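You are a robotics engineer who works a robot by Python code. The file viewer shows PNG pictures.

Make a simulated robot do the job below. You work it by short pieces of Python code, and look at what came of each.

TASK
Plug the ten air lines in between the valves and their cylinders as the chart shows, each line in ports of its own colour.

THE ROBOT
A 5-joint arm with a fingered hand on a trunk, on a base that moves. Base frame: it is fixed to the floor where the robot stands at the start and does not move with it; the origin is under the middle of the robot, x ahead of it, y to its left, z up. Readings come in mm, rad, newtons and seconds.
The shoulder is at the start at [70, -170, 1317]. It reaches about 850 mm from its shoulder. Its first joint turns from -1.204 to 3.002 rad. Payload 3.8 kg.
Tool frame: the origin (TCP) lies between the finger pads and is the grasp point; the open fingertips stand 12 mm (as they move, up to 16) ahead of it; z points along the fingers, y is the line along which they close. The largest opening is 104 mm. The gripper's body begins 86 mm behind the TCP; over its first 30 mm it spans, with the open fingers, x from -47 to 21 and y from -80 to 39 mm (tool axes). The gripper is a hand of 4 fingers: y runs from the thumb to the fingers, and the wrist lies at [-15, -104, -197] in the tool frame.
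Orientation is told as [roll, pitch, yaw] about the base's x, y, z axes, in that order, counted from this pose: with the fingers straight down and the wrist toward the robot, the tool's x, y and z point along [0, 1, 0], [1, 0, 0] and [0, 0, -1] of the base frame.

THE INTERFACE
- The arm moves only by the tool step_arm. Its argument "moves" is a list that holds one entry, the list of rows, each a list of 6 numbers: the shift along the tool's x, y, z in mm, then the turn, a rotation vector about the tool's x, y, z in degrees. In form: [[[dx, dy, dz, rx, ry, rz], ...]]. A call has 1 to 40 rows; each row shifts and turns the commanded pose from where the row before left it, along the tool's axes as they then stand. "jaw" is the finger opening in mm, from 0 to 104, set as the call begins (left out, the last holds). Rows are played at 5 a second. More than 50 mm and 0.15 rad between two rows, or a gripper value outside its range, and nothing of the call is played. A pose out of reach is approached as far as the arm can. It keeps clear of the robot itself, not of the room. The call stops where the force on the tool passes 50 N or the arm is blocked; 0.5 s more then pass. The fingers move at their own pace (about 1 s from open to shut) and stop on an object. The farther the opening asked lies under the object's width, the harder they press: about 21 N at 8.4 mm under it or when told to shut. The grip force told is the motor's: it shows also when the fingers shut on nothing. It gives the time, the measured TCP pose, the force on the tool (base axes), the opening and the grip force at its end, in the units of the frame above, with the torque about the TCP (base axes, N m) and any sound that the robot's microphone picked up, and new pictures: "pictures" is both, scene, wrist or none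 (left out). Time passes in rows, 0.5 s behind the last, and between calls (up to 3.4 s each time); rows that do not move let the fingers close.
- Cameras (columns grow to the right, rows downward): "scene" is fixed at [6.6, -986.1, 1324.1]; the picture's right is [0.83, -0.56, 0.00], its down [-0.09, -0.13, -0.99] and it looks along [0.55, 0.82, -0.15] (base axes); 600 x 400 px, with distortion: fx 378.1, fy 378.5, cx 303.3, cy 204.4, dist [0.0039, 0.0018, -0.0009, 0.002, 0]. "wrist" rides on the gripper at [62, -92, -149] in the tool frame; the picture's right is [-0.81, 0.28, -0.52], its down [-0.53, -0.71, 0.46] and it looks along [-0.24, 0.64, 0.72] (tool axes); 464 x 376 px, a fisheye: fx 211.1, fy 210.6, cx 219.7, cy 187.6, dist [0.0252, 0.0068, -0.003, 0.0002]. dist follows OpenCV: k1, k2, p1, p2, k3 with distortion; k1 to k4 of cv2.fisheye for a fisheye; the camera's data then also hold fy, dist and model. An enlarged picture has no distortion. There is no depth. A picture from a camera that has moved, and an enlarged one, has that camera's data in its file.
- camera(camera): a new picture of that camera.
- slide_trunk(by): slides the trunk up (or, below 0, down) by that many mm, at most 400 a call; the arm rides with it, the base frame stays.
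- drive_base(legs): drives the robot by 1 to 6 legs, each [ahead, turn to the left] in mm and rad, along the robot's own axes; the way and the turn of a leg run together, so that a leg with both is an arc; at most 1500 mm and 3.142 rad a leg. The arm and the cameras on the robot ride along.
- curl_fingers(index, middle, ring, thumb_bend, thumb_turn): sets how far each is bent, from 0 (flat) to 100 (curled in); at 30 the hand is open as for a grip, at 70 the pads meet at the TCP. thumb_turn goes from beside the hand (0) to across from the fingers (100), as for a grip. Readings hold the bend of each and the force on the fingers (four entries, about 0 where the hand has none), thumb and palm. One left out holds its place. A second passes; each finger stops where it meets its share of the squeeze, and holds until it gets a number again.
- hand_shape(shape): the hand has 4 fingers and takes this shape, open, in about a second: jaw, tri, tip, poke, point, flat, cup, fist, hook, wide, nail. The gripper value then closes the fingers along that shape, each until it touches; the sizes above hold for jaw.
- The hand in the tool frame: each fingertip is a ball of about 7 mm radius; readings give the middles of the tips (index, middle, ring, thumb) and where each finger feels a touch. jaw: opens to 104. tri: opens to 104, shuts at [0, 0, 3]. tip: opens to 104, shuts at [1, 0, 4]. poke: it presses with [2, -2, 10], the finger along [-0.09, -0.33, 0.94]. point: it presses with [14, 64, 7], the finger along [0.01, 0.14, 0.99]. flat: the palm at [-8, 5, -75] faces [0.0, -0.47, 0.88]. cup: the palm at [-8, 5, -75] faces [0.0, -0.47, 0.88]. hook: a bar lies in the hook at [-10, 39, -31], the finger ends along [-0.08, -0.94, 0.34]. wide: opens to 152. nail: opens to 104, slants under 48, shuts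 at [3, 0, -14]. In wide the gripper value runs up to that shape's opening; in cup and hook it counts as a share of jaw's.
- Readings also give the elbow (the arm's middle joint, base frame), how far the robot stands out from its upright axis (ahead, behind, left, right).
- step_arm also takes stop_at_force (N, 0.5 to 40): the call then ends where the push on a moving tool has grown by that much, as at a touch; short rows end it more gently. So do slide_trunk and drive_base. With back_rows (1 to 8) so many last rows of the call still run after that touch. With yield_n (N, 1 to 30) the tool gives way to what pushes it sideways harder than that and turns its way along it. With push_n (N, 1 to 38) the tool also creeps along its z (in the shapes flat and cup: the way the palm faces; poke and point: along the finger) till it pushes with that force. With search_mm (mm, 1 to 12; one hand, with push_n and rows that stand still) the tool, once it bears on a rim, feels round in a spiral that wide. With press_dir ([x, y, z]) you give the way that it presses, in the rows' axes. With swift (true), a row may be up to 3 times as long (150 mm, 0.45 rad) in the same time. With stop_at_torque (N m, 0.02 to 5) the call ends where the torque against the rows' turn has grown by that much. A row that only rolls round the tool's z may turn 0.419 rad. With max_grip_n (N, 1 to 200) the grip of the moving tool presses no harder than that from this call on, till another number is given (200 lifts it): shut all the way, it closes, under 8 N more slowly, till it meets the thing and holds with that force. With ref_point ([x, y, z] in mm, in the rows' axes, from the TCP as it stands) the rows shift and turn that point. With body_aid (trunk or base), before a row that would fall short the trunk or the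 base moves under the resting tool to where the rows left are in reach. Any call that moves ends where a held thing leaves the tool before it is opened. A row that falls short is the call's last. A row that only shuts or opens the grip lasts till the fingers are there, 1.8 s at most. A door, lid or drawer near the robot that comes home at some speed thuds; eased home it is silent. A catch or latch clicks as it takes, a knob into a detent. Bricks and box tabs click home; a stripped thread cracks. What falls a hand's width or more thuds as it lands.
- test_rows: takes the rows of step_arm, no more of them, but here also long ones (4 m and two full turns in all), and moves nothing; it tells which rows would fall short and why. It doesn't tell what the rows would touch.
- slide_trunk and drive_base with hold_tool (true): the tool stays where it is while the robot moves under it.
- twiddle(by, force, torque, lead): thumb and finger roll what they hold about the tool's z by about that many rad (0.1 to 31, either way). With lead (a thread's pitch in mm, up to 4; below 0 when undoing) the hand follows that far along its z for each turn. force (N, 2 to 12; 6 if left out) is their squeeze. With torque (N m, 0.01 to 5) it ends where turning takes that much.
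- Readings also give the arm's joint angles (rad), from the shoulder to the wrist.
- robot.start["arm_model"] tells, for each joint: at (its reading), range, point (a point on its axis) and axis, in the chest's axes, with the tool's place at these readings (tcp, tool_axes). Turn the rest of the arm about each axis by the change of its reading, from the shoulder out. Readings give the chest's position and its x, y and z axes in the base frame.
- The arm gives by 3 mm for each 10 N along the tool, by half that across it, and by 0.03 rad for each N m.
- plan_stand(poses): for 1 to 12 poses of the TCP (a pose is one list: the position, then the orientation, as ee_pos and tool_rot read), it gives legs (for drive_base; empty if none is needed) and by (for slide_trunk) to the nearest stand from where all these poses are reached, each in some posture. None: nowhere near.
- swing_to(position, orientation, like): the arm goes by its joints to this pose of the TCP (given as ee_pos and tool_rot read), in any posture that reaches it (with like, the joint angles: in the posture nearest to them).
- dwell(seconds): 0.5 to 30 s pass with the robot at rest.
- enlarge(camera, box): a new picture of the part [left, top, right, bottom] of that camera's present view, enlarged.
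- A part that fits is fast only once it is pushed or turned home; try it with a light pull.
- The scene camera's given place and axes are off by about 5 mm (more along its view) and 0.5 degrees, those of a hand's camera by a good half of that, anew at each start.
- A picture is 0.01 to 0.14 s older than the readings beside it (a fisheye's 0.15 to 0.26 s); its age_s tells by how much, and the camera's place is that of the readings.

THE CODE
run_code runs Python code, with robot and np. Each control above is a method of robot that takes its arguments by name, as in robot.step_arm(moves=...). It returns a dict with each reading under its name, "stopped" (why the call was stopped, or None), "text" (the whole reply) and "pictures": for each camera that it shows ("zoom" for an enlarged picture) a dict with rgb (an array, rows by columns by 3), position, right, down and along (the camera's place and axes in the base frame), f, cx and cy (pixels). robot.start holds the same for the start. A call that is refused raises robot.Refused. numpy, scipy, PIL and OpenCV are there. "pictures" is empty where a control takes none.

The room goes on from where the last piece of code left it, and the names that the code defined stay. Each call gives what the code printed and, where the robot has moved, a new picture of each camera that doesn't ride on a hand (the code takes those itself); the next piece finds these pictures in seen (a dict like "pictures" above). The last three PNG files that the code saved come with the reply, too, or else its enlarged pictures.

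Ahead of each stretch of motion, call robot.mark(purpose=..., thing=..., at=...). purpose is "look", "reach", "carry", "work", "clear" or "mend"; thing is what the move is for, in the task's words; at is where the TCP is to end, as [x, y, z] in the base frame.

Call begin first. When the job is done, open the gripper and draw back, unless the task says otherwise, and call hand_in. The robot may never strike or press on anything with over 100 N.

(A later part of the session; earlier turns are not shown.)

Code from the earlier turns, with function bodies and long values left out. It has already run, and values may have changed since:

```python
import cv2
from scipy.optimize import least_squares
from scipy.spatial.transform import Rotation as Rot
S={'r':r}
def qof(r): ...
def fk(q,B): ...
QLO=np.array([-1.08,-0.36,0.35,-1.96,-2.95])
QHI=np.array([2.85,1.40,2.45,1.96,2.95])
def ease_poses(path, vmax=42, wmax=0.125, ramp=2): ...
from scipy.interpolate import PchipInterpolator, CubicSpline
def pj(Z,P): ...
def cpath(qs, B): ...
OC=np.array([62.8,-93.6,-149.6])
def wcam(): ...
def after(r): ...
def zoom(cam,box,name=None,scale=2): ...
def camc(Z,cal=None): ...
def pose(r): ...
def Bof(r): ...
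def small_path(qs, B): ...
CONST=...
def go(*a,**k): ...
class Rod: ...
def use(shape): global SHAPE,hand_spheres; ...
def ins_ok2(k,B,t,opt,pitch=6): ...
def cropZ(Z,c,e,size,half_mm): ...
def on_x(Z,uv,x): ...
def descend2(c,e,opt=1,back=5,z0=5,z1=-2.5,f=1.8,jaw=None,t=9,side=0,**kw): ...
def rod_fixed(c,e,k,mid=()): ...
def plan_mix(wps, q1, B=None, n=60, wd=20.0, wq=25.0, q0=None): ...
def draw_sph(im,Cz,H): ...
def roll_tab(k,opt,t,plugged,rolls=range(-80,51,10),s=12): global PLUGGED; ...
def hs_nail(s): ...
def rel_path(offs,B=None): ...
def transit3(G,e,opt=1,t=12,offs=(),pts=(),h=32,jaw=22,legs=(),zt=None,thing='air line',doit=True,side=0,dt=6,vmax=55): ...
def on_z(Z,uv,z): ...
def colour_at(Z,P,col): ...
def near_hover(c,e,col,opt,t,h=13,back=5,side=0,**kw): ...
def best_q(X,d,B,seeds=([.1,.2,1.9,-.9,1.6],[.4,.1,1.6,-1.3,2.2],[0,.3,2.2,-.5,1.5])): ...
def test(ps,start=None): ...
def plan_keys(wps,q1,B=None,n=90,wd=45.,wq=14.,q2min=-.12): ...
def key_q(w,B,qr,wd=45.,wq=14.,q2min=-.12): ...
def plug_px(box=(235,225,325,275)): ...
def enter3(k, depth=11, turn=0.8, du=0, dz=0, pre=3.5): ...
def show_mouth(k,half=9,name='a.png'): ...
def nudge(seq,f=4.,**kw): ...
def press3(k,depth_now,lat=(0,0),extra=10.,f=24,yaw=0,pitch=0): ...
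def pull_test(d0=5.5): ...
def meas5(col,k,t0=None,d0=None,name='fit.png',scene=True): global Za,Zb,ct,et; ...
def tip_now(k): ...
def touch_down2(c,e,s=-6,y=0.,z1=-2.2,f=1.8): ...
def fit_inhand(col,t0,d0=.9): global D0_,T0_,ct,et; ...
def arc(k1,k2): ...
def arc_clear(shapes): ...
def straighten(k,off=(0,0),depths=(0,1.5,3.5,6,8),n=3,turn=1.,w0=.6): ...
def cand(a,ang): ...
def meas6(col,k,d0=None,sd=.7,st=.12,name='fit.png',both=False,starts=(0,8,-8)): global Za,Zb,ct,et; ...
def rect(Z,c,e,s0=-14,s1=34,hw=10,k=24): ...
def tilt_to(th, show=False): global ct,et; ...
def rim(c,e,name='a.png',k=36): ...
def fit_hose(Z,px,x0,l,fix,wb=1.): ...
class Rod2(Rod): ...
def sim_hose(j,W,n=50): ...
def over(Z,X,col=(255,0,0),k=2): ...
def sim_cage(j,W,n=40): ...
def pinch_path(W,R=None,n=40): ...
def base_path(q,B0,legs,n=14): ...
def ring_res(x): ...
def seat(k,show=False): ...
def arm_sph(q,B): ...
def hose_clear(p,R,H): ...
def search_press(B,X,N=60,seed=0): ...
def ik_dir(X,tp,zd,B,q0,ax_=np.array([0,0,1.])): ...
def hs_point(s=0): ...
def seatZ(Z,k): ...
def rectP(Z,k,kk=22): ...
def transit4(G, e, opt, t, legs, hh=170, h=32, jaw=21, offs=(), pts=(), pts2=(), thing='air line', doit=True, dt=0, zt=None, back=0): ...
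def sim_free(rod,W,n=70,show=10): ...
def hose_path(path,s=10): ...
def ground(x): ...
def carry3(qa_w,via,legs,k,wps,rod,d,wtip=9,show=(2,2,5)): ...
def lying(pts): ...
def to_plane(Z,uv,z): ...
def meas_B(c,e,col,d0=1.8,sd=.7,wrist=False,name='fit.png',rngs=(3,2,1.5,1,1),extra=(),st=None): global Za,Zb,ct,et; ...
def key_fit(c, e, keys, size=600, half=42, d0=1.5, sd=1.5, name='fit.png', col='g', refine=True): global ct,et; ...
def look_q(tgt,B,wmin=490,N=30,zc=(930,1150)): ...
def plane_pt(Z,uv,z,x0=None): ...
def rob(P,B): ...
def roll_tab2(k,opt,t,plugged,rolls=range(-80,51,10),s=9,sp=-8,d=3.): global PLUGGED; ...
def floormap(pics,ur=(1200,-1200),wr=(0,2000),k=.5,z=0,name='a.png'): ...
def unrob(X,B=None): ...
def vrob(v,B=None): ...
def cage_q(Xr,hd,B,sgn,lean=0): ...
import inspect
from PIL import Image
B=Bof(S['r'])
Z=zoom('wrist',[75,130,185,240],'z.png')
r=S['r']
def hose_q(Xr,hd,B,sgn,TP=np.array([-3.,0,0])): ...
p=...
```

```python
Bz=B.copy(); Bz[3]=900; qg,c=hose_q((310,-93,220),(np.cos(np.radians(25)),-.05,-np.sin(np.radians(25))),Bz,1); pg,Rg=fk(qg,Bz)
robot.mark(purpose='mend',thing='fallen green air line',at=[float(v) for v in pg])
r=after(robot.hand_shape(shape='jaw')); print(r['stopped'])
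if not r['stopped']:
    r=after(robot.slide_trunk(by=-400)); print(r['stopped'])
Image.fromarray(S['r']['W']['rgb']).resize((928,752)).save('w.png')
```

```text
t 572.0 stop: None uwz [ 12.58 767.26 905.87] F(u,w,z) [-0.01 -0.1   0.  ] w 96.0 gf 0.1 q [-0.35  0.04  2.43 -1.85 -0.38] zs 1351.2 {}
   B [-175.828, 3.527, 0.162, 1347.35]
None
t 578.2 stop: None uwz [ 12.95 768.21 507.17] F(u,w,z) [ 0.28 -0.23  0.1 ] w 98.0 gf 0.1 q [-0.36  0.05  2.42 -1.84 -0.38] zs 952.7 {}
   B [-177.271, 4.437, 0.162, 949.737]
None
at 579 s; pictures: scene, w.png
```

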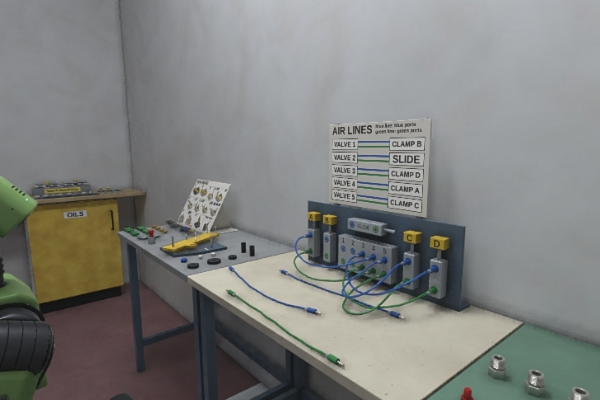

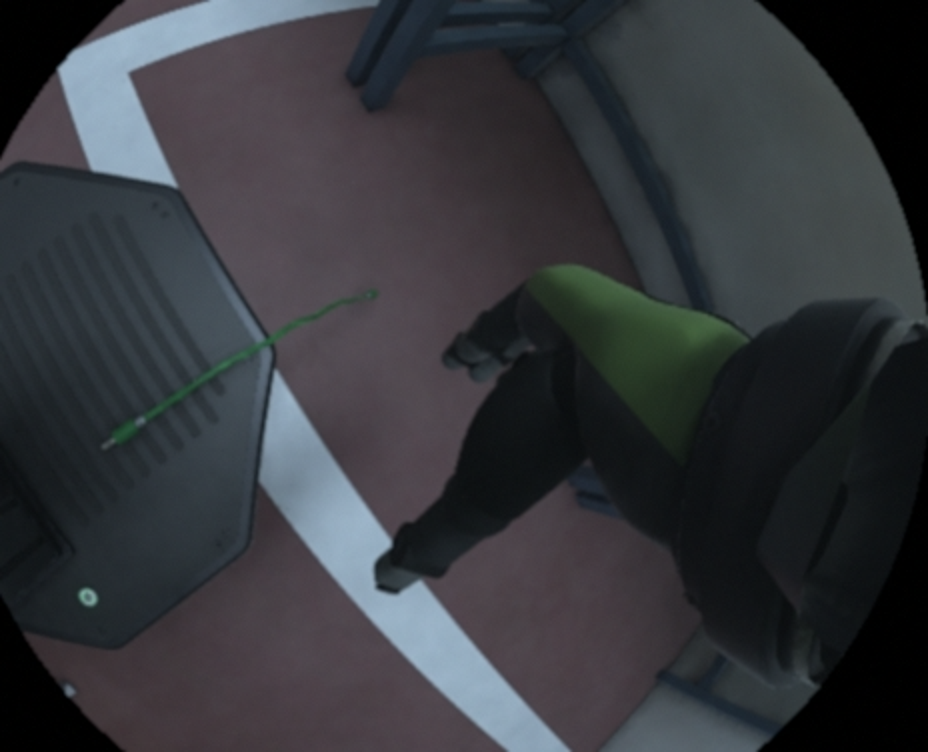

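```python
Zf1=Z; Zf2=zoom('wrist',[45,110,200,265],'z.png'); print(Zf1['rgb'].shape,Zf2['rgb'].shape)
def green_px(Z,th=14):
    a=Z['rgb'].astype(float); g=a[...,1]-.5*(a[...,0]+a[...,2]); return g
def ray(Z,uv):
    o,M=camc(Z); f=lambda x:pj(Z,o+M@np.array([x[0],x[1],1.])*100)-np.array(uv); x=least_squares(f,[0,0]).x; d=M@np.array([x[0],x[1],1.]); return o,d/np.linalg.norm(d)
print('ray' in CONST)
```

```text
(464, 464, 3) (464, 464, 3)
False
at 581 s; pictures: z.png
```

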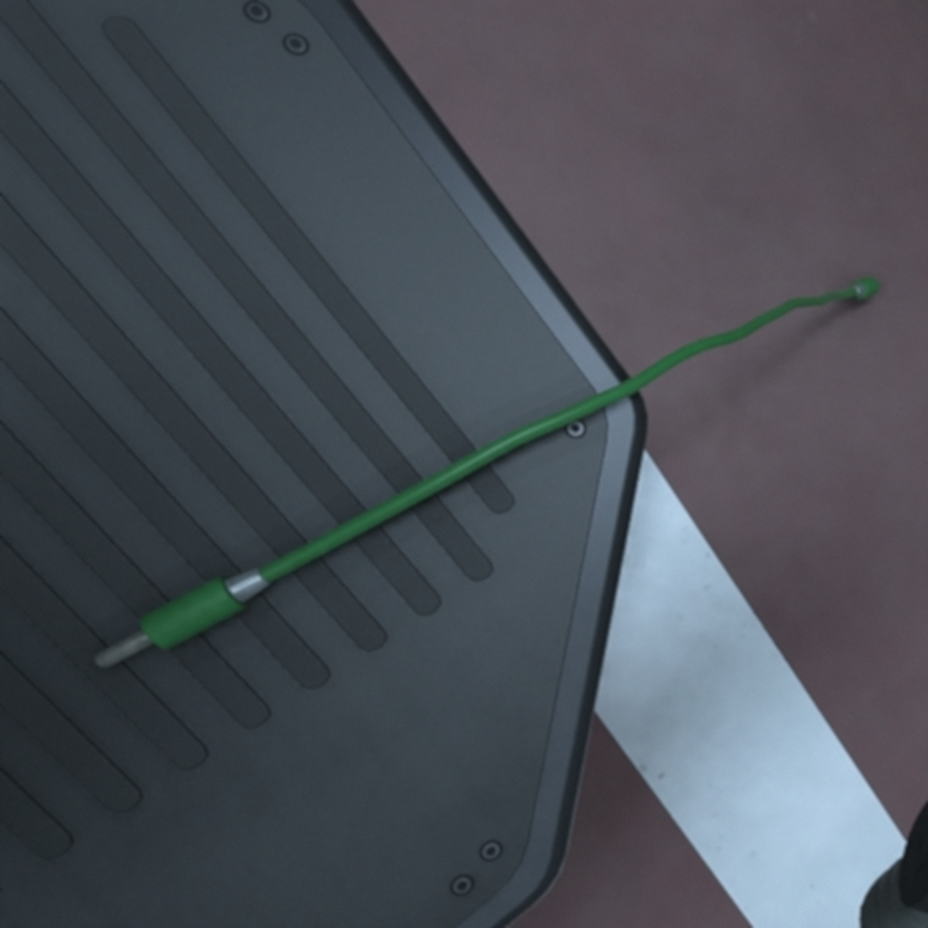

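```python
import re,types
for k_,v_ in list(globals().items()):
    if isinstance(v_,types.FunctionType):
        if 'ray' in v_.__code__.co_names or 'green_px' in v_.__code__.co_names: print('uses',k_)
def tri2(views):
    A_=np.zeros((3,3)); b_=np.zeros(3); L_=[]
    for Z_,uv in views:
        o,d=ray(Z_,np.array(uv,float)/2-.25); M_=np.eye(3)-np.outer(d,d); A_+=M_; b_+=M_@o; L_.append((o,M_))
    X=np.linalg.solve(A_,b_); return X,max(np.linalg.norm(M_@(X-o)) for o,M_ in L_)
B=Bof(S['r'])
for n_,a_,b_ in [('tip',(133,654),(98,663)),('centre',(197,619),(192,614)),('collar',(233,600),(246,585)),('screw',(478,479),(575,428)),('s1',(236,166),(256,11)),('s3',(411,812),(490,850)),('w1',(575,411),(695,347)),('w2',(612,397),(738,333)),('w3',(680,358),(792,303)),('far',(765,326),(859,290))]:
    X,e_=tri2([(Zf1,a_),(Zf2,b_)]); print(n_,np.round(rob(X,B)),round(e_,1))
```

```text
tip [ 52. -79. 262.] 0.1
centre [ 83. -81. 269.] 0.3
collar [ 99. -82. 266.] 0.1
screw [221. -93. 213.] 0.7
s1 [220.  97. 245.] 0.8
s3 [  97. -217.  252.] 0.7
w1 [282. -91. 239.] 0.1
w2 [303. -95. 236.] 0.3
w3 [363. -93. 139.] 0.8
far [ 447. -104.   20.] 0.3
at 581 s; pictures: none, as the robot has not moved
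```

```python
B=Bof(S['r']); Bz=B.copy(); Bz[3]=900
qg,c=hose_q((308,-94,225),(np.cos(np.radians(27)),-.05,-np.sin(np.radians(27))),Bz,1); pg,Rg=fk(qg,Bz); print(qg,c)
ppre=pg-Rg[:,2]*90
def res(q): p,R=fk(q,B); return np.r_[p-ppre,Rot.from_matrix(R@Rg.T).as_rotvec()*100]
qpre=least_squares(res,qg,bounds=(QLO,QHI)).x; print(qpre,res(qpre))
q0=qof(S['r']); path=cpath([q0,qpre],B)
for p_,R_ in path[::15]+[path[-1]]: print(np.round(rob(p_,B)),np.round(rob(p_+R_@OC,B)))
```

```text
[ 0.14 -0.06  1.   -1.62  1.65] 4.786979863041582e-26
[ 0.22  0.02  0.96 -1.66  1.61] [-0.07  0.72 -0.04 -5.84 -0.75  2.88]
[ 254. -185.  507.] [ 206. -114.  674.]
[ 270. -177.  471.] [ 253. -105.  643.]
[ 286. -169.  438.] [ 300. -101.  612.]
[ 301. -162.  406.] [ 345. -102.  578.]
[ 314. -156.  377.] [ 385. -108.  544.]
[ 326. -152.  350.] [ 420. -118.  509.]
[ 334. -150.  326.] [ 447. -132.  474.]
[ 339. -149.  304.] [ 465. -149.  442.]
[ 340. -151.  287.] [ 475. -166.  415.]
at 581 s; pictures: none, as the robot has not moved
```

```python
ps=ease_poses(path); print(len(ps),test(ps))
r=go(ps,jaw=56); print(r['stopped'])
Image.fromarray(robot.camera(camera='wrist')['pictures']['wrist']['rgb']).resize((928,752)).save('w.png')
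```

```text
19 every row is in reach
fingertips at the last pose, as now bent (base frame): [[178.0, -134.0, 254.0], [162.0, -138.0, 260.0], [149.0, -141.0, 271.0], [193.0, -37.0, 317.0]]
t 588.1 stop: None uwz [ 52.34 686.24 286.56] F(u,w,z) [0.01 0.1  0.2 ] w 55.3 gf 0.2 q [ 0.23  0.02  0.95 -1.65  1.61] zs 952.7 {}
   err(u,w,z) [ 0.74  1.63 -0.01] deg [-0.02  0.09 -0.1 ] 19 rows
None
at 588 s; pictures: scene, w.png
```

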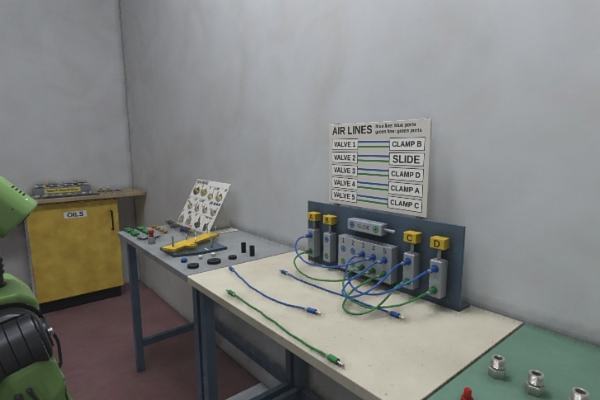

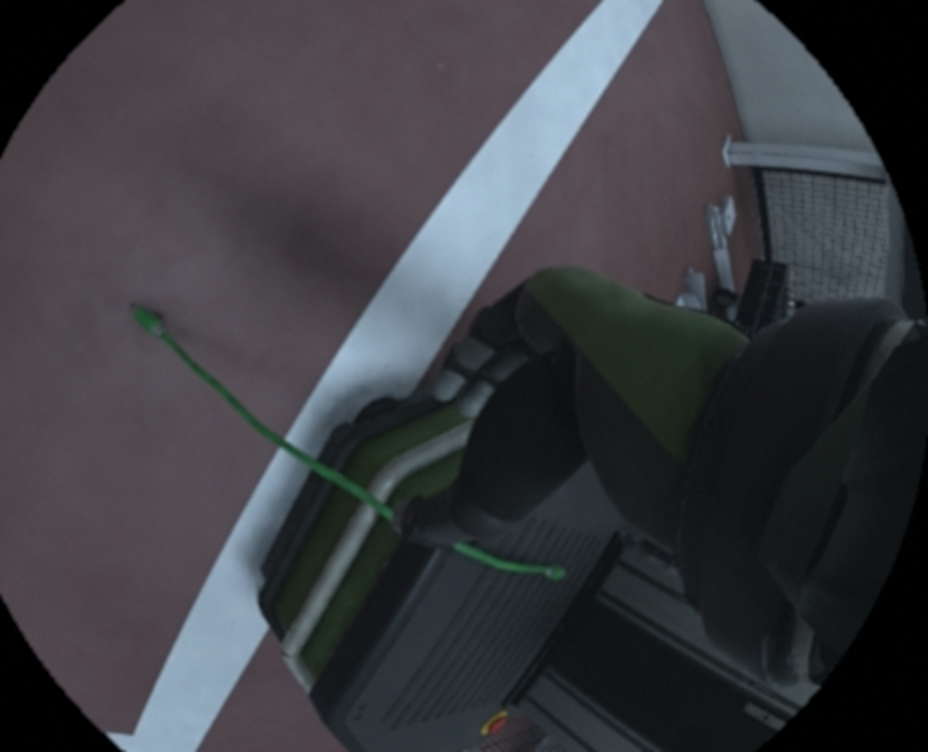

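```python
Zf3=zoom('wrist',[55,110,295,350],'z.png'); print(Zf3['rgb'].shape)
from scipy.ndimage import map_coordinates
def trace(Z,pts,n=60,hw=7):
    a=Z['rgb'].astype(float); g=a[...,1]-.5*(a[...,0]+a[...,2]); pts=np.array(pts,float)/2-.25
    d=np.r_[0,np.cumsum(np.linalg.norm(np.diff(pts,axis=0),axis=1))]; f=PchipInterpolator(d,pts); out=[]
    for s_ in np.linspace(0,d[-1],n):
        c_=f(s_); t_=f.derivative()(s_); t_/=np.linalg.norm(t_); n_=np.array([-t_[1],t_[0]]); o_=np.linspace(-hw,hw,57); P_=c_+o_[:,None]*n_
        v=map_coordinates(g,[P_[:,1],P_[:,0]],order=1); w_=np.clip(v-.5*(v.max()+np.median(v)),0,None); out.append(c_+n_*(w_@o_)/w_.sum())
    return np.array(out)
T2=trace(Zf2,[(270,574),(400,503),(520,438),(630,387),(695,347),(738,333),(792,303),(848,294)],n=160,hw=9)
```

```text
(464, 464, 3)
at 588 s; pictures: z.png
```

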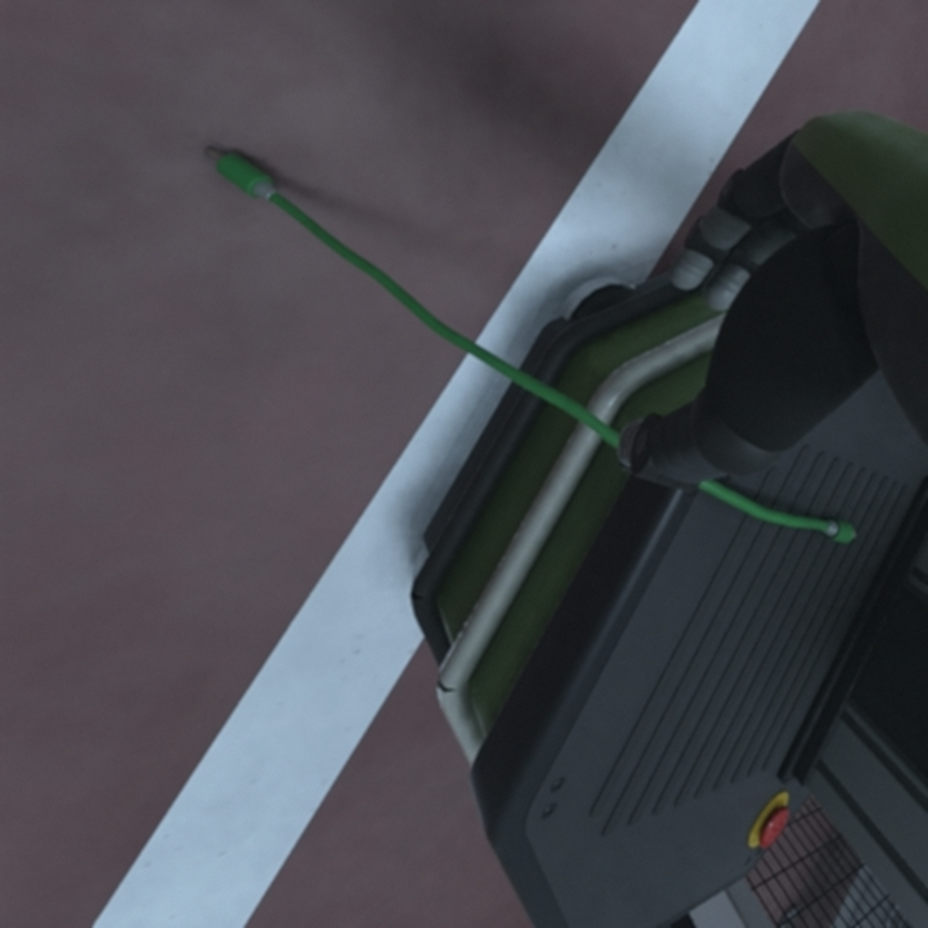

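```python
B=Bof(S['r'])
T3a=trace(Zf3,[(280,200),(340,248),(380,275),(440,328),(520,378),(570,408),(610,437)],n=40,hw=7); T3b=trace(Zf3,[(710,490),(760,513),(815,526)],n=12,hw=7)
T1=trace(Zf1,[(250,592),(340,542),(430,490),(520,446),(575,411),(612,397),(680,358),(752,331)],n=60,hw=6)
for n_,vs in [('collar',[(Zf1,(233,600)),(Zf2,(246,585)),(Zf3,(832,529))]),('far',[(Zf1,(765,326)),(Zf2,(859,290)),(Zf3,(265,190))])]:
    X,e_=tri2(vs); print(n_,np.round(rob(X,B),1),round(e_,1))
from scipy.interpolate import CubicSpline
def fit_curve(views,X0,Ltot,lam=3.):
    n=len(X0); l=Ltot/(n-1); 
    def res(x):
        X=x.reshape(n,3); f=CubicSpline(np.arange(n),X); D_=f(np.linspace(0,n-1,200)); out=[]
        for Z_,T_ in views:
            U=np.array([pj(Z_,p_) for p_ in D_]) if False else pjm(Z_,D_)
            dd=np.linalg.norm(T_[:,None]-U[None,:-1],axis=2); i=dd.argmin(1); t_=U[i+1]-U[i]; t_/=np.linalg.norm(t_,axis=1)[:,None]; v=T_-U[i]; out.append((v[:,0]*t_[:,1]-v[:,1]*t_[:,0])*2)
        out.append((np.linalg.norm(np.diff(X,axis=0),axis=1)-l)*2); out.append(np.diff(X,3,axis=0).ravel()*.5*np.tile([1,.3,1],n-3)); out.append((X[0]-X0[0])); out.append((X[-1]-X0[-1]))
        return np.concatenate(out)
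    s_=least_squares(res,X0.ravel(),loss='soft_l1'); return s_.x.reshape(n,3),s_.cost
def pjm(Z_,D_):
    o,M=camc(Z_); c_=(D_-o)@M; return np.c_[Z_['f']*c_[:,0]/c_[:,2]+Z_['cx'],Z_['f']*c_[:,1]/c_[:,2]+Z_['cy']]
print(pjm(Zf3,np.array([X]))[0],pj(Zf3,X))
Xa,_=tri2([(Zf1,(233,600)),(Zf2,(246,585)),(Zf3,(832,529))]); Xb=X
K=np.array([Xa,unrob(np.array([220,-88,258.]),B),unrob(np.array([300,-93,225.]),B),unrob(np.array([370,-95,150.]),B),Xb]); d=np.r_[0,np.cumsum(np.linalg.norm(np.diff(K,axis=0),axis=1))]; print(d)
X0=CubicSpline(d,K)(np.linspace(0,d[-1],21))
HC,c=fit_curve([(Zf1,T1),(Zf2,T2[::3]),(Zf3,np.r_[T3a,T3b])],X0,481-36)
print(c); print(np.array([np.round(rob(p_,B)) for p_ in HC]))
```

```text
collar [ 99.1 -83.  261.3] 0.3
far [ 441.  -106.5   41. ] 2.3
[130.33  95.6 ] [130.33  95.6 ]
[  0.   121.08 207.76 310.37 440.98]
39.660741704143014
[[  99.  -83.  261.]
 [ 121.  -84.  261.]
 [ 143.  -85.  263.]
 [ 165.  -86.  265.]
 [ 188.  -87.  266.]
 [ 210.  -88.  263.]
 [ 231.  -91.  258.]
 [ 252.  -92.  250.]
 [ 271.  -91.  239.]
 [ 289.  -92.  226.]
 [ 305.  -95.  211.]
 [ 320.  -95.  195.]
 [ 335.  -94.  178.]
 [ 348.  -94.  160.]
 [ 360.  -94.  141.]
 [ 371.  -96.  122.]
 [ 381.  -98.  102.]
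 [ 392.  -98.   83.]
 [ 405. -100.   65.]
 [ 422. -103.   51.]
 [ 441. -107.   41.]]
at 588 s; pictures: none, as the robot has not moved
```

```python
fH=CubicSpline(np.arange(21),np.array([rob(p_,B) for p_ in HC])); Xg=fH(9.8); print(Xg,fH(9.8,1))
for zz in (950,920,900,880,860,840):
  for sl in (30,35,40,44):
        Bz=B.copy(); Bz[3]=zz; q,c=hose_q(Xg,(np.cos(np.radians(sl)),-.06,-np.sin(np.radians(sl))),Bz,1); p,R=fk(q,Bz)
        print(zz,sl,np.round(q,2),round(c,1))
```

```text
[301.85 -94.21 213.89] [ 15.98  -2.63 -15.15]
950 30 [ 0.38 -0.05  0.35 -1.22  1.68] 8.4
950 35 [ 0.39 -0.05  0.35 -1.24  1.69] 67.4
950 40 [ 0.39 -0.05  0.35 -1.27  1.71] 182.3
950 44 [ 0.39 -0.05  0.35 -1.28  1.72] 313.8
920 30 [ 0.26 -0.06  0.68 -1.47  1.67] 0.0
920 35 [ 0.43 -0.06  0.35 -1.39  1.68] 0.0
920 40 [ 0.43 -0.06  0.35 -1.41  1.69] 30.4
920 44 [ 0.43 -0.06  0.35 -1.42  1.7 ] 97.0
900 30 [ 0.2  -0.06  0.87 -1.59  1.67] 0.0
900 35 [ 0.3  -0.06  0.68 -1.58  1.68] 0.0
900 40 [ 0.46 -0.06  0.35 -1.5   1.68] 0.3
900 44 [ 0.46 -0.06  0.35 -1.51  1.69] 24.0
880 30 [ 0.15 -0.06  1.01 -1.68  1.67] 0.0
880 35 [ 0.23 -0.06  0.86 -1.7   1.67] 0.0
880 40 [ 0.34 -0.06  0.65 -1.69  1.68] 0.0
880 44 [ 0.48 -0.06  0.35 -1.6   1.69] 0.0
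860 30 [ 0.12 -0.06  1.14 -1.77  1.67] 0.0
860 35 [ 0.19 -0.06  1.01 -1.8   1.67] 0.0
860 40 [ 0.27 -0.06  0.84 -1.81  1.68] 0.0
860 44 [ 0.36 -0.06  0.67 -1.79  1.68] 0.0
840 30 [ 0.09 -0.06  1.24 -1.85  1.67] 0.0
840 35 [ 0.16 -0.06  1.13 -1.89  1.67] 0.0
840 40 [ 0.23 -0.06  0.99 -1.91  1.68] 0.0
840 44 [ 0.3  -0.06  0.85 -1.91  1.68] 0.0
at 588 s; pictures: none, as the robot has not moved
```

```python
r=after(robot.slide_trunk(by=-65,stop_at_force=4)); print(r['stopped'])
Zf4=zoom('wrist',[55,110,295,350],'z.png')
B=Bof(S['r']); p,R=pose(S['r']); print(np.round((HC[6:14]-p)@R)); print(S['r']['fingertips'])
```

```text
t 592.6 stop: None uwz [ 53.37 686.81 221.05] F(u,w,z) [ 0.74  0.32 -0.4 ] w 55.3 gf 0.1 q [ 0.22  0.02  0.96 -1.65  1.61] zs 887.4 {}
   B [-179.267, 6.127, 0.162, 884.815]
None
[[-115.  -34.   44.]
 [ -93.  -35.   43.]
 [ -71.  -36.   45.]
 [ -49.  -34.   48.]
 [ -28.  -30.   51.]
 [  -7.  -26.   58.]
 [  14.  -22.   66.]
 [  34.  -17.   75.]]
[[5.8, 35.0, 4.4], [-10.9, 34.2, 3.6], [-27.7, 35.8, -0.1], [0.3, -36.9, 2.4]]
at 593 s; pictures: scene, z.png
```

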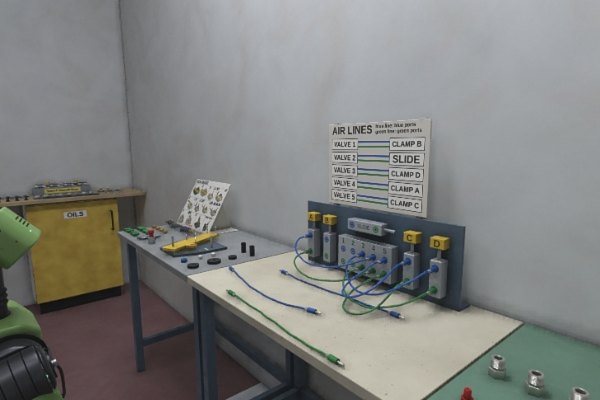

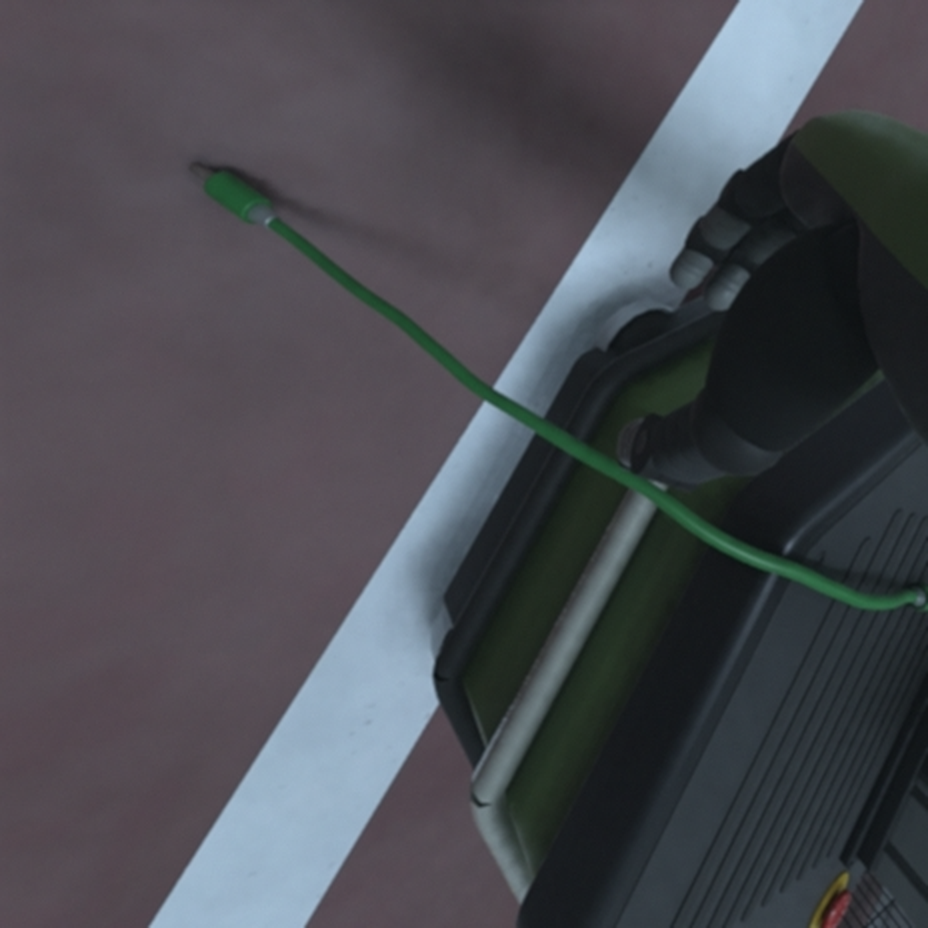

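```python
T4=trace(Zf4,[(285,230),(350,285),(400,318),(480,390),(560,440),(640,484),(700,530),(790,569),(860,600),(900,601)],n=70,hw=8)
HC,c=fit_curve([(Zf1,T1),(Zf2,T2[::3]),(Zf3,np.r_[T3a,T3b]),(Zf4,T4)],HC,481-36); print(c)
fH=CubicSpline(np.arange(21),np.array([rob(p_,B) for p_ in HC])); Xg=fH(9.8); print(Xg,fH(9.8,1))
sl=38; qg,c=hose_q(Xg,(np.cos(np.radians(sl)),-.08,-np.sin(np.radians(sl))),B,1,TP=np.array([-3,0,1.])); pg,Rg=fk(qg,B); print(qg,c)
pm=pg-Rg[:,2]*28
def res(q): p,R=fk(q,B); return np.r_[p-pm,Rot.from_matrix(R@Rg.T).as_rotvec()*100]
qm=least_squares(res,qg,bounds=(QLO,QHI)).x
path=cpath([qof(S['r']),qm,qg],B); HD=CubicSpline(np.arange(21),HC)(np.linspace(0,20,200))
for p_,R_ in path[::12]+[path[-1]]:
    L_=(HD-p_)@R_; print(np.round(L_[np.abs(L_[:,0]).argmin()]), [round(float(np.linalg.norm(L_-np.array(t_),axis=1).min()-10),1) for t_ in S['r']['fingertips']])
ps=ease_poses(path,vmax=20,wmax=.08); print(len(ps),test(ps))
```

```text
161.13049577751522
[306.64 -96.13 222.26] [ 16.24  -2.47 -14.99]
[ 0.3  -0.06  0.76 -1.72  1.7 ] 5.492928190470721e-26
[  0. -30.  53.] [71.0, 69.5, 72.3, 37.5]
[  0. -23.  50.] [63.9, 62.2, 65.4, 37.6]
[ -1. -16.  48.] [57.2, 55.6, 59.3, 38.6]
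[ -0. -10.  45.] [51.0, 49.7, 53.8, 39.8]
[-0. -5. 42.] [45.1, 44.2, 48.7, 40.2]
[-1. -2. 37.] [39.4, 38.9, 43.6, 39.2]
[-1. -0. 31.] [34.0, 34.1, 38.6, 36.2]
[ 1. -0. 23.] [29.7, 30.0, 34.0, 32.1]
[-1. -0. 15.] [26.6, 26.9, 30.1, 29.0]
[1. 0. 8.] [24.9, 25.1, 27.7, 27.3]
[0. 0. 1.] [24.6, 24.9, 27.1, 27.1]
7 every row is in reach
fingertips at the last pose, as now bent (base frame): [[137.0, -67.0, 200.0], [124.0, -68.0, 210.0], [113.0, -72.0, 222.0], [155.0, -9.0, 237.0]]
at 593 s; pictures: scene
```

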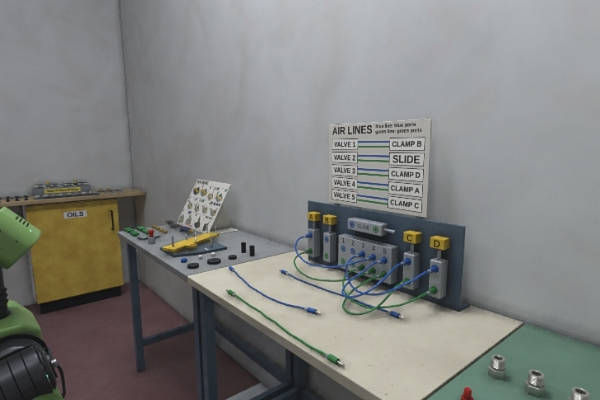

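```python
r=go(ps,stop_at_force=4); print(r['stopped'])
Zf5=zoom('wrist',[55,90,295,330],'z.png'); print(S['r']['fingertips'])
```

```text
t 596.1 stop: None uwz [105.44 719.63 220.43] F(u,w,z) [-0.53 -0.24 -0.5 ] w 55.3 gf 0.0 q [ 0.29 -0.06  0.76 -1.72  1.7 ] zs 887.4 {}
   err(u,w,z) [-0.28  0.28 -0.64] deg [0.11 0.04 0.14] 7 rows
None
[[5.8, 35.0, 4.4], [-10.9, 34.2, 3.6], [-27.7, 35.8, -0.1], [0.3, -36.9, 2.4]]
at 596 s; pictures: scene, z.png
```

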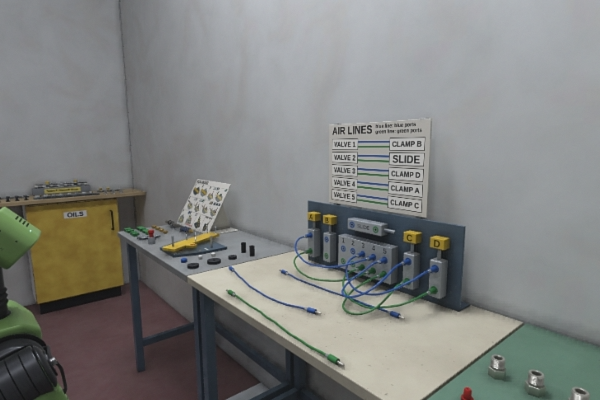

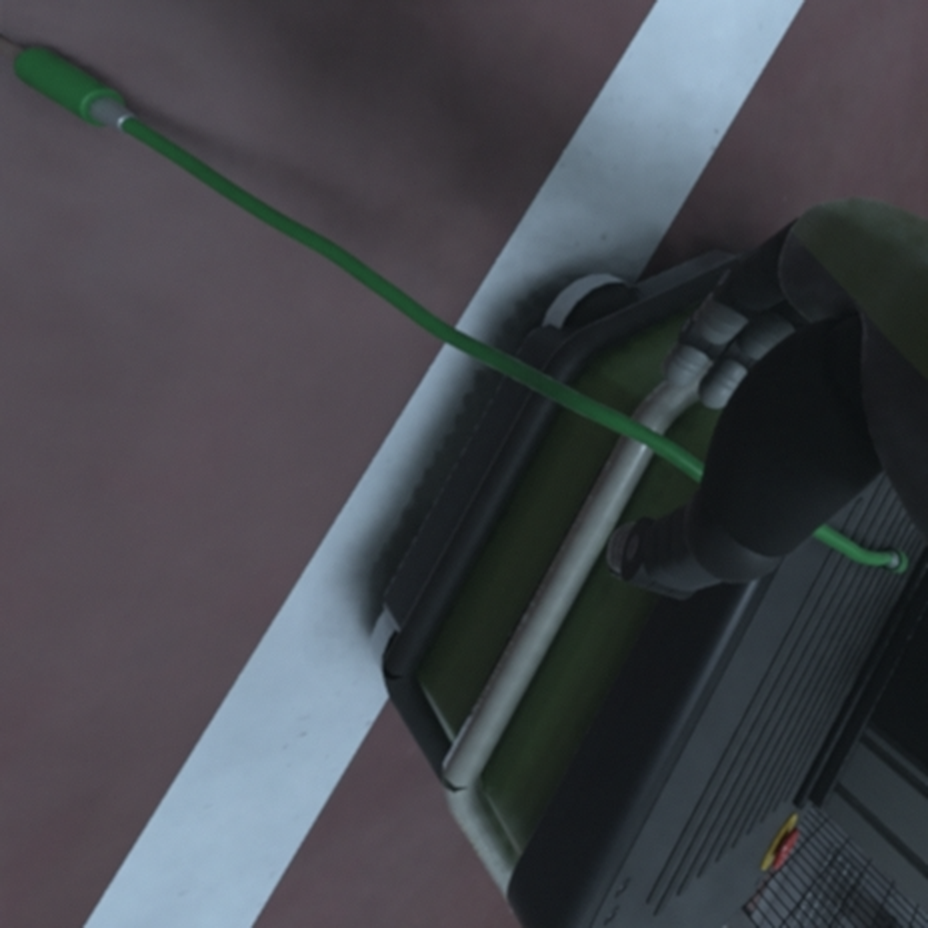

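```python
T5=trace(Zf5,[(140,131),(260,211),(330,250),(440,329),(540,383),(620,424),(690,465)],n=50,hw=9)
p,R=pose(S['r'])
def pair(Za,Ta,Zb,Tb):
    RB=[ray(Zb,t_) for t_ in Tb]; ob=RB[0][0]; DB=np.array([d_ for _,d_ in RB]); out=[]
    for t_ in Ta:
        oa,da=ray(Za,t_); n_=np.cross(da,ob-oa); v=DB@n_; i=np.where(v[:-1]*v[1:]<=0)[0]
        if len(i)!=1: continue
        i=i[0]; f_=v[i]/(v[i]-v[i+1]); db=DB[i]*(1-f_)+DB[i+1]*f_; k_=np.linalg.lstsq(np.c_[da,-db],ob-oa,rcond=None)[0]; out.append(oa+da*k_[0])
    return np.array(out)
for nm,(Zb,Tb) in dict(f4=(Zf4,T4),f3=(Zf3,T3a),f2=(Zf2,T2[::2])).items():
    X_=pair(Zf5,T5[25::3],Zb,Tb); print(nm, np.round((X_-p)@R).tolist() if len(X_) else None)
def width(Z,T_,i):
    a=Z['rgb'].astype(float); g=a[...,1]-.5*(a[...,0]+a[...,2]); t_=T_[i+1]-T_[i-1]; t_/=np.linalg.norm(t_); n_=np.array([-t_[1],t_[0]]); o_=np.linspace(-12,12,241); P_=T_[i]+o_[:,None]*n_
    v=map_coordinates(g,[P_[:,1],P_[:,0]],order=1); return (v>.5*(v.max()+np.median(np.r_[v[:40],v[-40:]]))).sum()*.1
print(Zf5['f'],[round(width(Zf5,T5,i),1) for i in range(2,49,4)])
X,e_=tri2([(Zf3,(271,193)),(Zf4,(269,220)),(Zf5,(124,121))]); print(rob(X,B),e_)
X,e_=tri2([(Zf3,(832,529)),(Zf4,(918,599)),(Zf5,(894,560))]); print(rob(X,B),e_)
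```

```text
f4 [[95.0, 8.0, 23.0], [82.0, 5.0, 20.0], [69.0, 4.0, 16.0], [57.0, 2.0, 12.0], [44.0, 1.0, 9.0], [32.0, -0.0, 6.0], [19.0, -0.0, 4.0], [5.0, 0.0, 3.0], [-8.0, -1.0, 3.0]]
f3 [[97.0, 17.0, 37.0], [83.0, 14.0, 34.0], [70.0, 13.0, 31.0], [56.0, 10.0, 25.0], [43.0, 9.0, 21.0], [29.0, 8.0, 19.0], [16.0, 7.0, 15.0], [1.0, 7.0, 14.0], [-13.0, 5.0, 11.0]]
f2 None
280.5 [np.float64(7.4), np.float64(7.4), np.float64(7.6), np.float64(7.8), np.float64(7.8), np.float64(7.8), np.float64(8.0), np.float64(7.2), np.float64(8.6), np.float64(8.3), np.float64(7.8), np.float64(7.7)]
[ 438.08 -105.94   35.56] 2.333278539452876
[ 88.67 -81.3  255.59] 1.442464944544183
at 596 s; pictures: none, as the robot has not moved
```

```python
F_={'far':[(271,193),(269,220),(124,121)],'col':[(832,529),(918,599),(894,560)],'wj':[(443,688),(478,800),(452,786)],'bj':[(417,596),(440,676),(392,676)],'s1':[(357,651),(368,718),(301,734)],'s2':[(343,661),(358,733),(287,746)],'s3':[(614,246),(622,263),(604,236)]}
VZ=[Zf3,Zf4,Zf5]; X0=np.array([tri2(list(zip(VZ,v_)))[0] for v_ in F_.values()]); print([round(tri2(list(zip(VZ,v_)))[1],1) for v_ in F_.values()]); print(X0[:,2])
def withc(x): return [dict(Z_,corr=np.r_[x[6*i:6*i+3],np.radians(x[6*i+3:6*i+6])]) for i,Z_ in enumerate(VZ)]
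def res(x):
    Zs=withc(x); X=x[18:].reshape(-1,3); out=[x[:18]/np.tile([1.2,1.2,1.2,.3,.3,.3],3)]
    for i,Z_ in enumerate(Zs): out.append(((pjm(Z_,X)-(np.array([v_[i] for v_ in F_.values()])/2-.25))/.8).ravel())
    out.append(X[4:,2]/3); return np.concatenate(out)
s_=least_squares(res,np.r_[np.zeros(18),X0.ravel()]); print(s_.cost,s_.x[:18].reshape(3,6)); Zc=withc(s_.x)
for nm,(Zb,Tb) in dict(f4=(Zc[1],T4),f3=(Zc[0],T3a)).items():
    X_=pair(Zc[2],T5[37::3],Zb,Tb); print(nm, np.round((X_-p)@R).tolist())
```

```text
[np.float64(2.3), np.float64(1.4), np.float64(0.6), np.float64(0.8), np.float64(0.5), np.float64(2.2), np.float64(15.3)]
[ 35.56 255.59 161.64  88.27 -15.36   1.81  32.56]
92.40150963712546 [[-0.64  1.05 -1.42  0.27 -0.23  0.24]
 [ 0.65 -2.11  1.67 -0.32  0.25 -0.41]
 [-0.01  1.06 -0.15  0.17  0.06  0.19]]
f4 [[43.0, 7.0, 21.0], [30.0, 6.0, 17.0], [16.0, 5.0, 14.0], [2.0, 5.0, 12.0], [-12.0, 4.0, 11.0]]
f3 [[43.0, 7.0, 21.0], [29.0, 6.0, 18.0], [16.0, 6.0, 15.0], [2.0, 6.0, 13.0], [-12.0, 4.0, 11.0]]
at 596 s; pictures: none, as the robot has not moved
```

```python
F_.pop('s3'); X0=X0[:6]
s_=least_squares(res,np.r_[np.zeros(18),X0.ravel()]); print(s_.cost,s_.x[:18].reshape(3,6)); Zc=withc(s_.x)
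for nm,(Zb,Tb) in dict(f4=(Zc[1],T4),f3=(Zc[0],T3a)).items():
    X_=pair(Zc[2],T5[37::3],Zb,Tb); print(nm, np.round((X_-p)@R,1).tolist())
print([np.round(rob(x_,B)) for x_ in s_.x[18:].reshape(-1,3)])
```

```text
6.564056998290453 [[-0.4   1.05 -0.73  0.14 -0.13  0.18]
 [ 0.11 -1.39  0.35 -0.01  0.06 -0.17]
 [ 0.29  0.35  0.53 -0.03  0.15  0.02]]
f4 [[43.1, 4.0, 14.1], [30.0, 3.0, 11.4], [16.8, 2.7, 8.9], [2.9, 3.0, 7.8], [-11.3, 1.8, 7.1]]
f3 [[42.7, 5.8, 17.1], [29.3, 5.1, 14.7], [15.9, 4.7, 12.1], [1.9, 4.6, 10.3], [-11.9, 2.7, 8.5]]
[array([ 437., -105.,   30.]), array([ 98., -83., 258.]), array([252., 100., 164.]), array([250., 100.,  92.]), array([212., 225.,  -1.]), array([217., 233.,  -0.])]
at 596 s; pictures: none, as the robot has not moved
```

```python
p,R=pose(S['r']); q0=qof(S['r']); p0_,R0_=fk(q0,B); tgt=p0_+R0_@np.array([0,3.,7])
def res(q): p,R=fk(q,B); return np.r_[p-tgt,Rot.from_matrix(R@R0_.T).as_rotvec()*100]
q1=least_squares(res,q0).x
ps=small_path([q0+(q1-q0)*f_ for f_ in (.5,1,1)],B)
r=go(ps,jaw=26,stop_at_force=4); print(r['stopped'])
Zf6=zoom('wrist',[180,170,280,270],'z0.png')
if not r['stopped']:
    r=go([S['cmd']]*4,start=S['cmd'],jaw=0,max_grip_n=14); print(r['stopped'],r['text'][:900])
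    Zf7=zoom('wrist',[180,170,280,270],'z.png')
```

```text
t 597.2 stop: None uwz [108.54 723.37 215.87] F(u,w,z) [0.51 0.95 0.1 ] w 27.0 gf 0.0 q [ 0.29 -0.06  0.74 -1.69  1.7 ] zs 887.4 {}
   err(u,w,z) [ 1.29 -0.75  1.31] deg [ 0.06 -0.04 -0.04] 3 rows
None
t 599.1 stop: None uwz [108.15 723.11 215.96] F(u,w,z) [0.57 0.64 0.7 ] w 0.1 gf 14.4 q [ 0.29 -0.06  0.74 -1.7   1.7 ] zs 887.4 {}
   err(u,w,z) [ 0.9  -1.01  1.41] deg [ 0.04 -0.05 -0.03] 4 rows
None clock: 599.1
ee_pos: [140.1, -40.1, 216.9]
tool_rot: [-0.763, 0.477, -1.92]
contact_force: [-0.7, 0.5, 0.7]
mean force: [0.02, 0.05, -0.01]
torque: [0.0, -0.02, 0.01]
gripper_width: 0.1
grasp_force: 14.4
shape: jaw
bend: [69.0, 71.0, 72.0, 70.0, 100.0]
finger forces: [0.1, 0.0, 0.0, 0.1, 0.1, 0.0]
fingertips: [[4.3, 2.9, 3.9], [-12.2, 3.0, 3.9], [-28.3, 0.3, 0.2], [0.3, -10.9, 4.1]]
joint angles: [0.295, -0.059, 0.0, 0.74, 0.0, -1.695, 1.696]
elbow: [43.9, -110.5, 570.5]
joints allow a turn about the tool's z of: [0.0, -0.349]
trunk travel left (down, up): [-338.0, 602.0]
robot x, y, heading: [-177.6, 3.9, 0.165]
stands out: [490.0, 272.0, 309.0, 309.0]
chest position: [-175.5, 4.0, 887.4]
chest axes: [[0.9869, 0.1614, 0.0], [-0.1614, 0.9869, 0.0001], [0.0001, -0.0001, 1.0]]
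at 599 s; pictures: scene, z0.png, z.png
```

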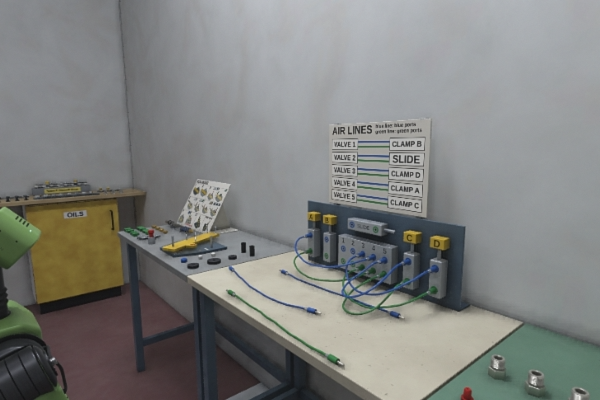

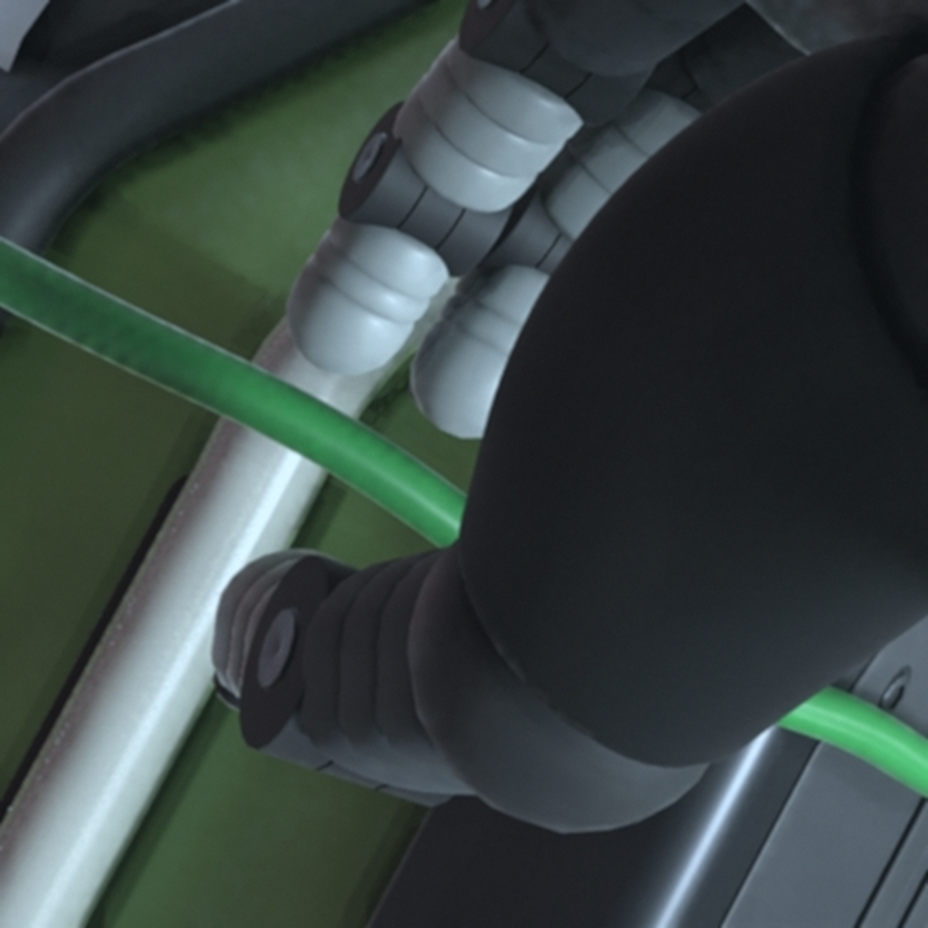

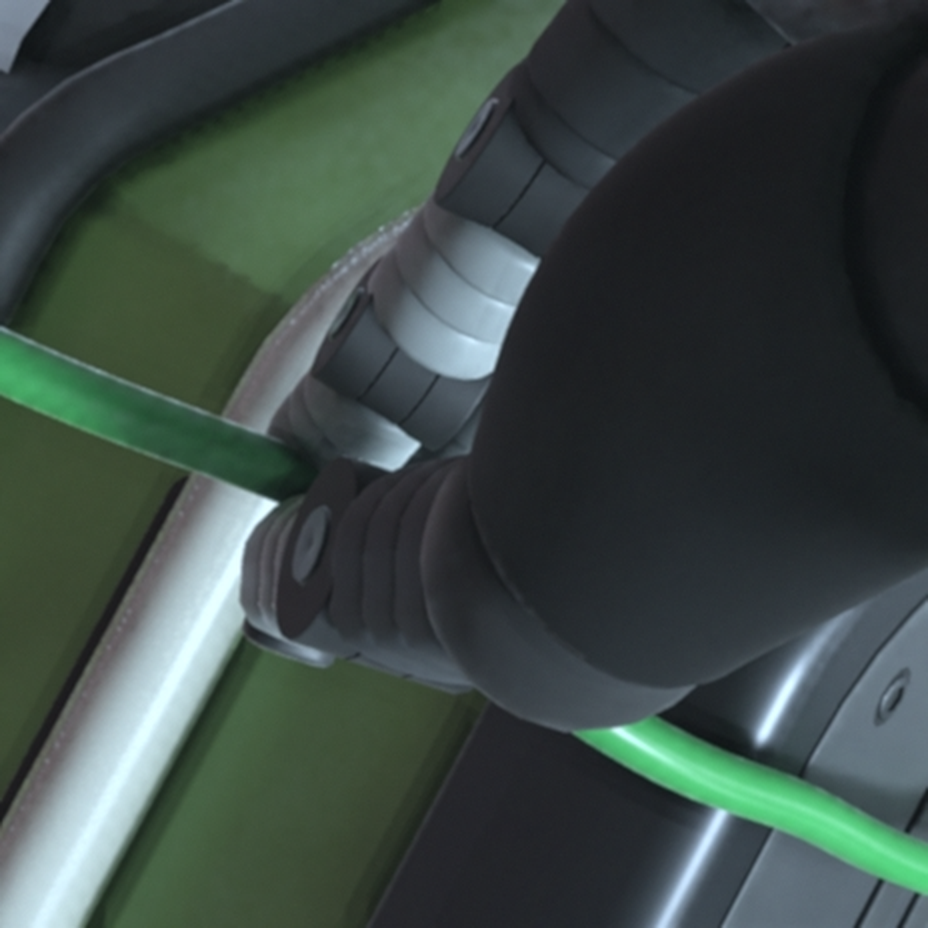

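```python
p,R=pose(S['r']); im=cv2.resize(Zf7['rgb'],None,fx=2,fy=2,interpolation=cv2.INTER_CUBIC)
for (y_,z_),col in (((-4,-3.5),(255,0,0)),((-4,11.5),(255,255,0)),((-4,4),(0,255,255))):
    for x_ in range(-10,30,3):
        uv=(pj(Zf7,p+R@np.array([x_,y_,z_]))+.25)*2; cv2.circle(im,(int(uv[0]),int(uv[1])),3,col,-1)
for t_ in S['r']['fingertips']:
    X=p+R@np.array(t_); uv=(pj(Zf7,X)+.25)*2; cv2.circle(im,(int(uv[0]),int(uv[1])),int(7*2*Zf7['f']/np.linalg.norm(X-camc(Zf7)[0])),(255,0,255),1)
Image.fromarray(im).save('z.png')
```

```text
at 599 s; pictures: z.png
```

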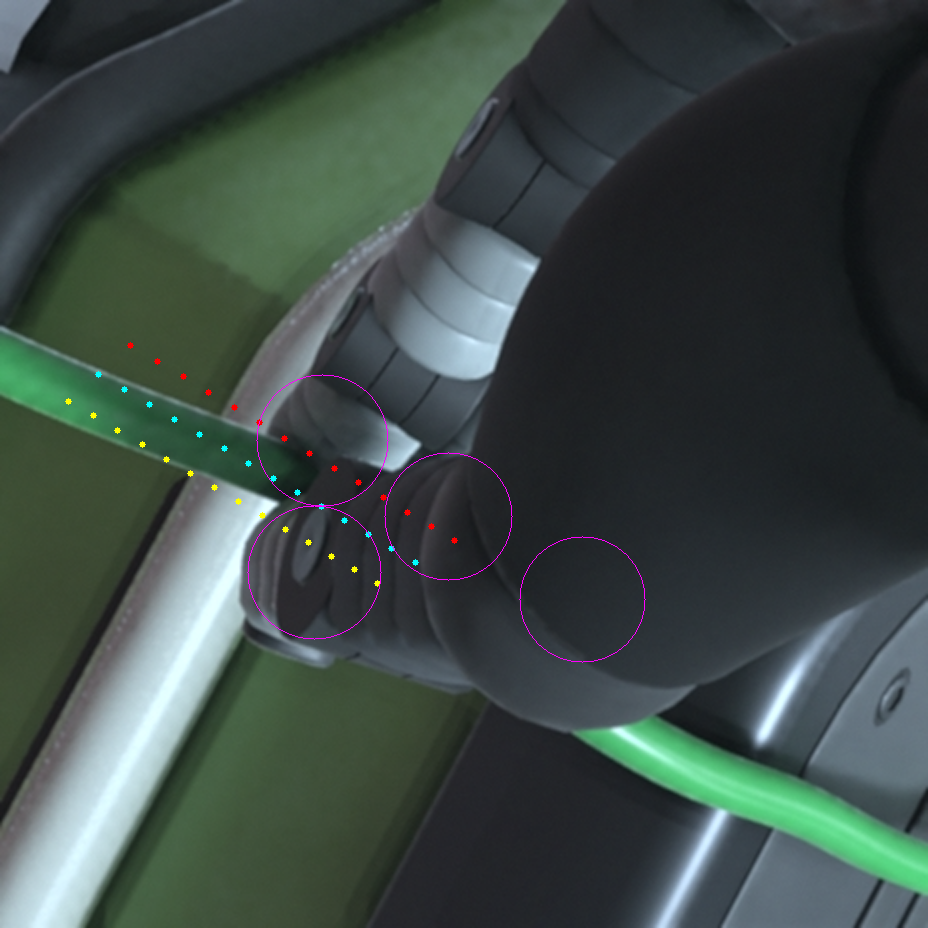

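```python
B=Bof(S['r']); q0=qof(S['r']); X0r=rob(fk(q0,B)[0],B); print(X0r)
def hq(Xr,sl,q_):
    X=unrob(np.array(Xr,float),B); h=unrob(np.array([np.cos(np.radians(sl)),-.08,-np.sin(np.radians(sl))]),np.r_[0,0,B[2],0])
    def res(q): p,R=fk(q,B); return np.r_[p-X,(R[:,1]@h)*100,(R[:,2]@h)*100]
    return least_squares(res,q_,bounds=(QLO,QHI)).x
q1=hq(X0r+[4,-2,45],28,q0); print(q1)
ps=ease_poses(cpath([q0,q1],B),vmax=12,wmax=.05); r=go(ps); print(r['stopped'],r['finger forces'],r['fingertips'])
Zf8=zoom('wrist',[35,70,315,350],'z.png')
```

```text
[304.67 -94.41 215.96]
[ 0.07 -0.06  1.29 -1.85  1.68]
t 601.3 stop: None uwz [104.9  719.69 259.74] F(u,w,z) [-0.12  0.72 -0.6 ] w 0.1 gf 13.8 q [ 0.07 -0.06  1.29 -1.85  1.68] zs 887.4 {}
   err(u,w,z) [-1.47  0.69 -1.23] deg [-0.04  0.2  -0.02] 7 rows
None [0.0, 0.1, 0.0, 0.1, 0.0, 0.0] [[2.2, 3.1, 4.7], [-12.2, 3.0, 3.9], [-28.3, 0.3, 0.2], [-0.5, -10.5, 3.1]]
at 602 s; pictures: scene, z.png
```

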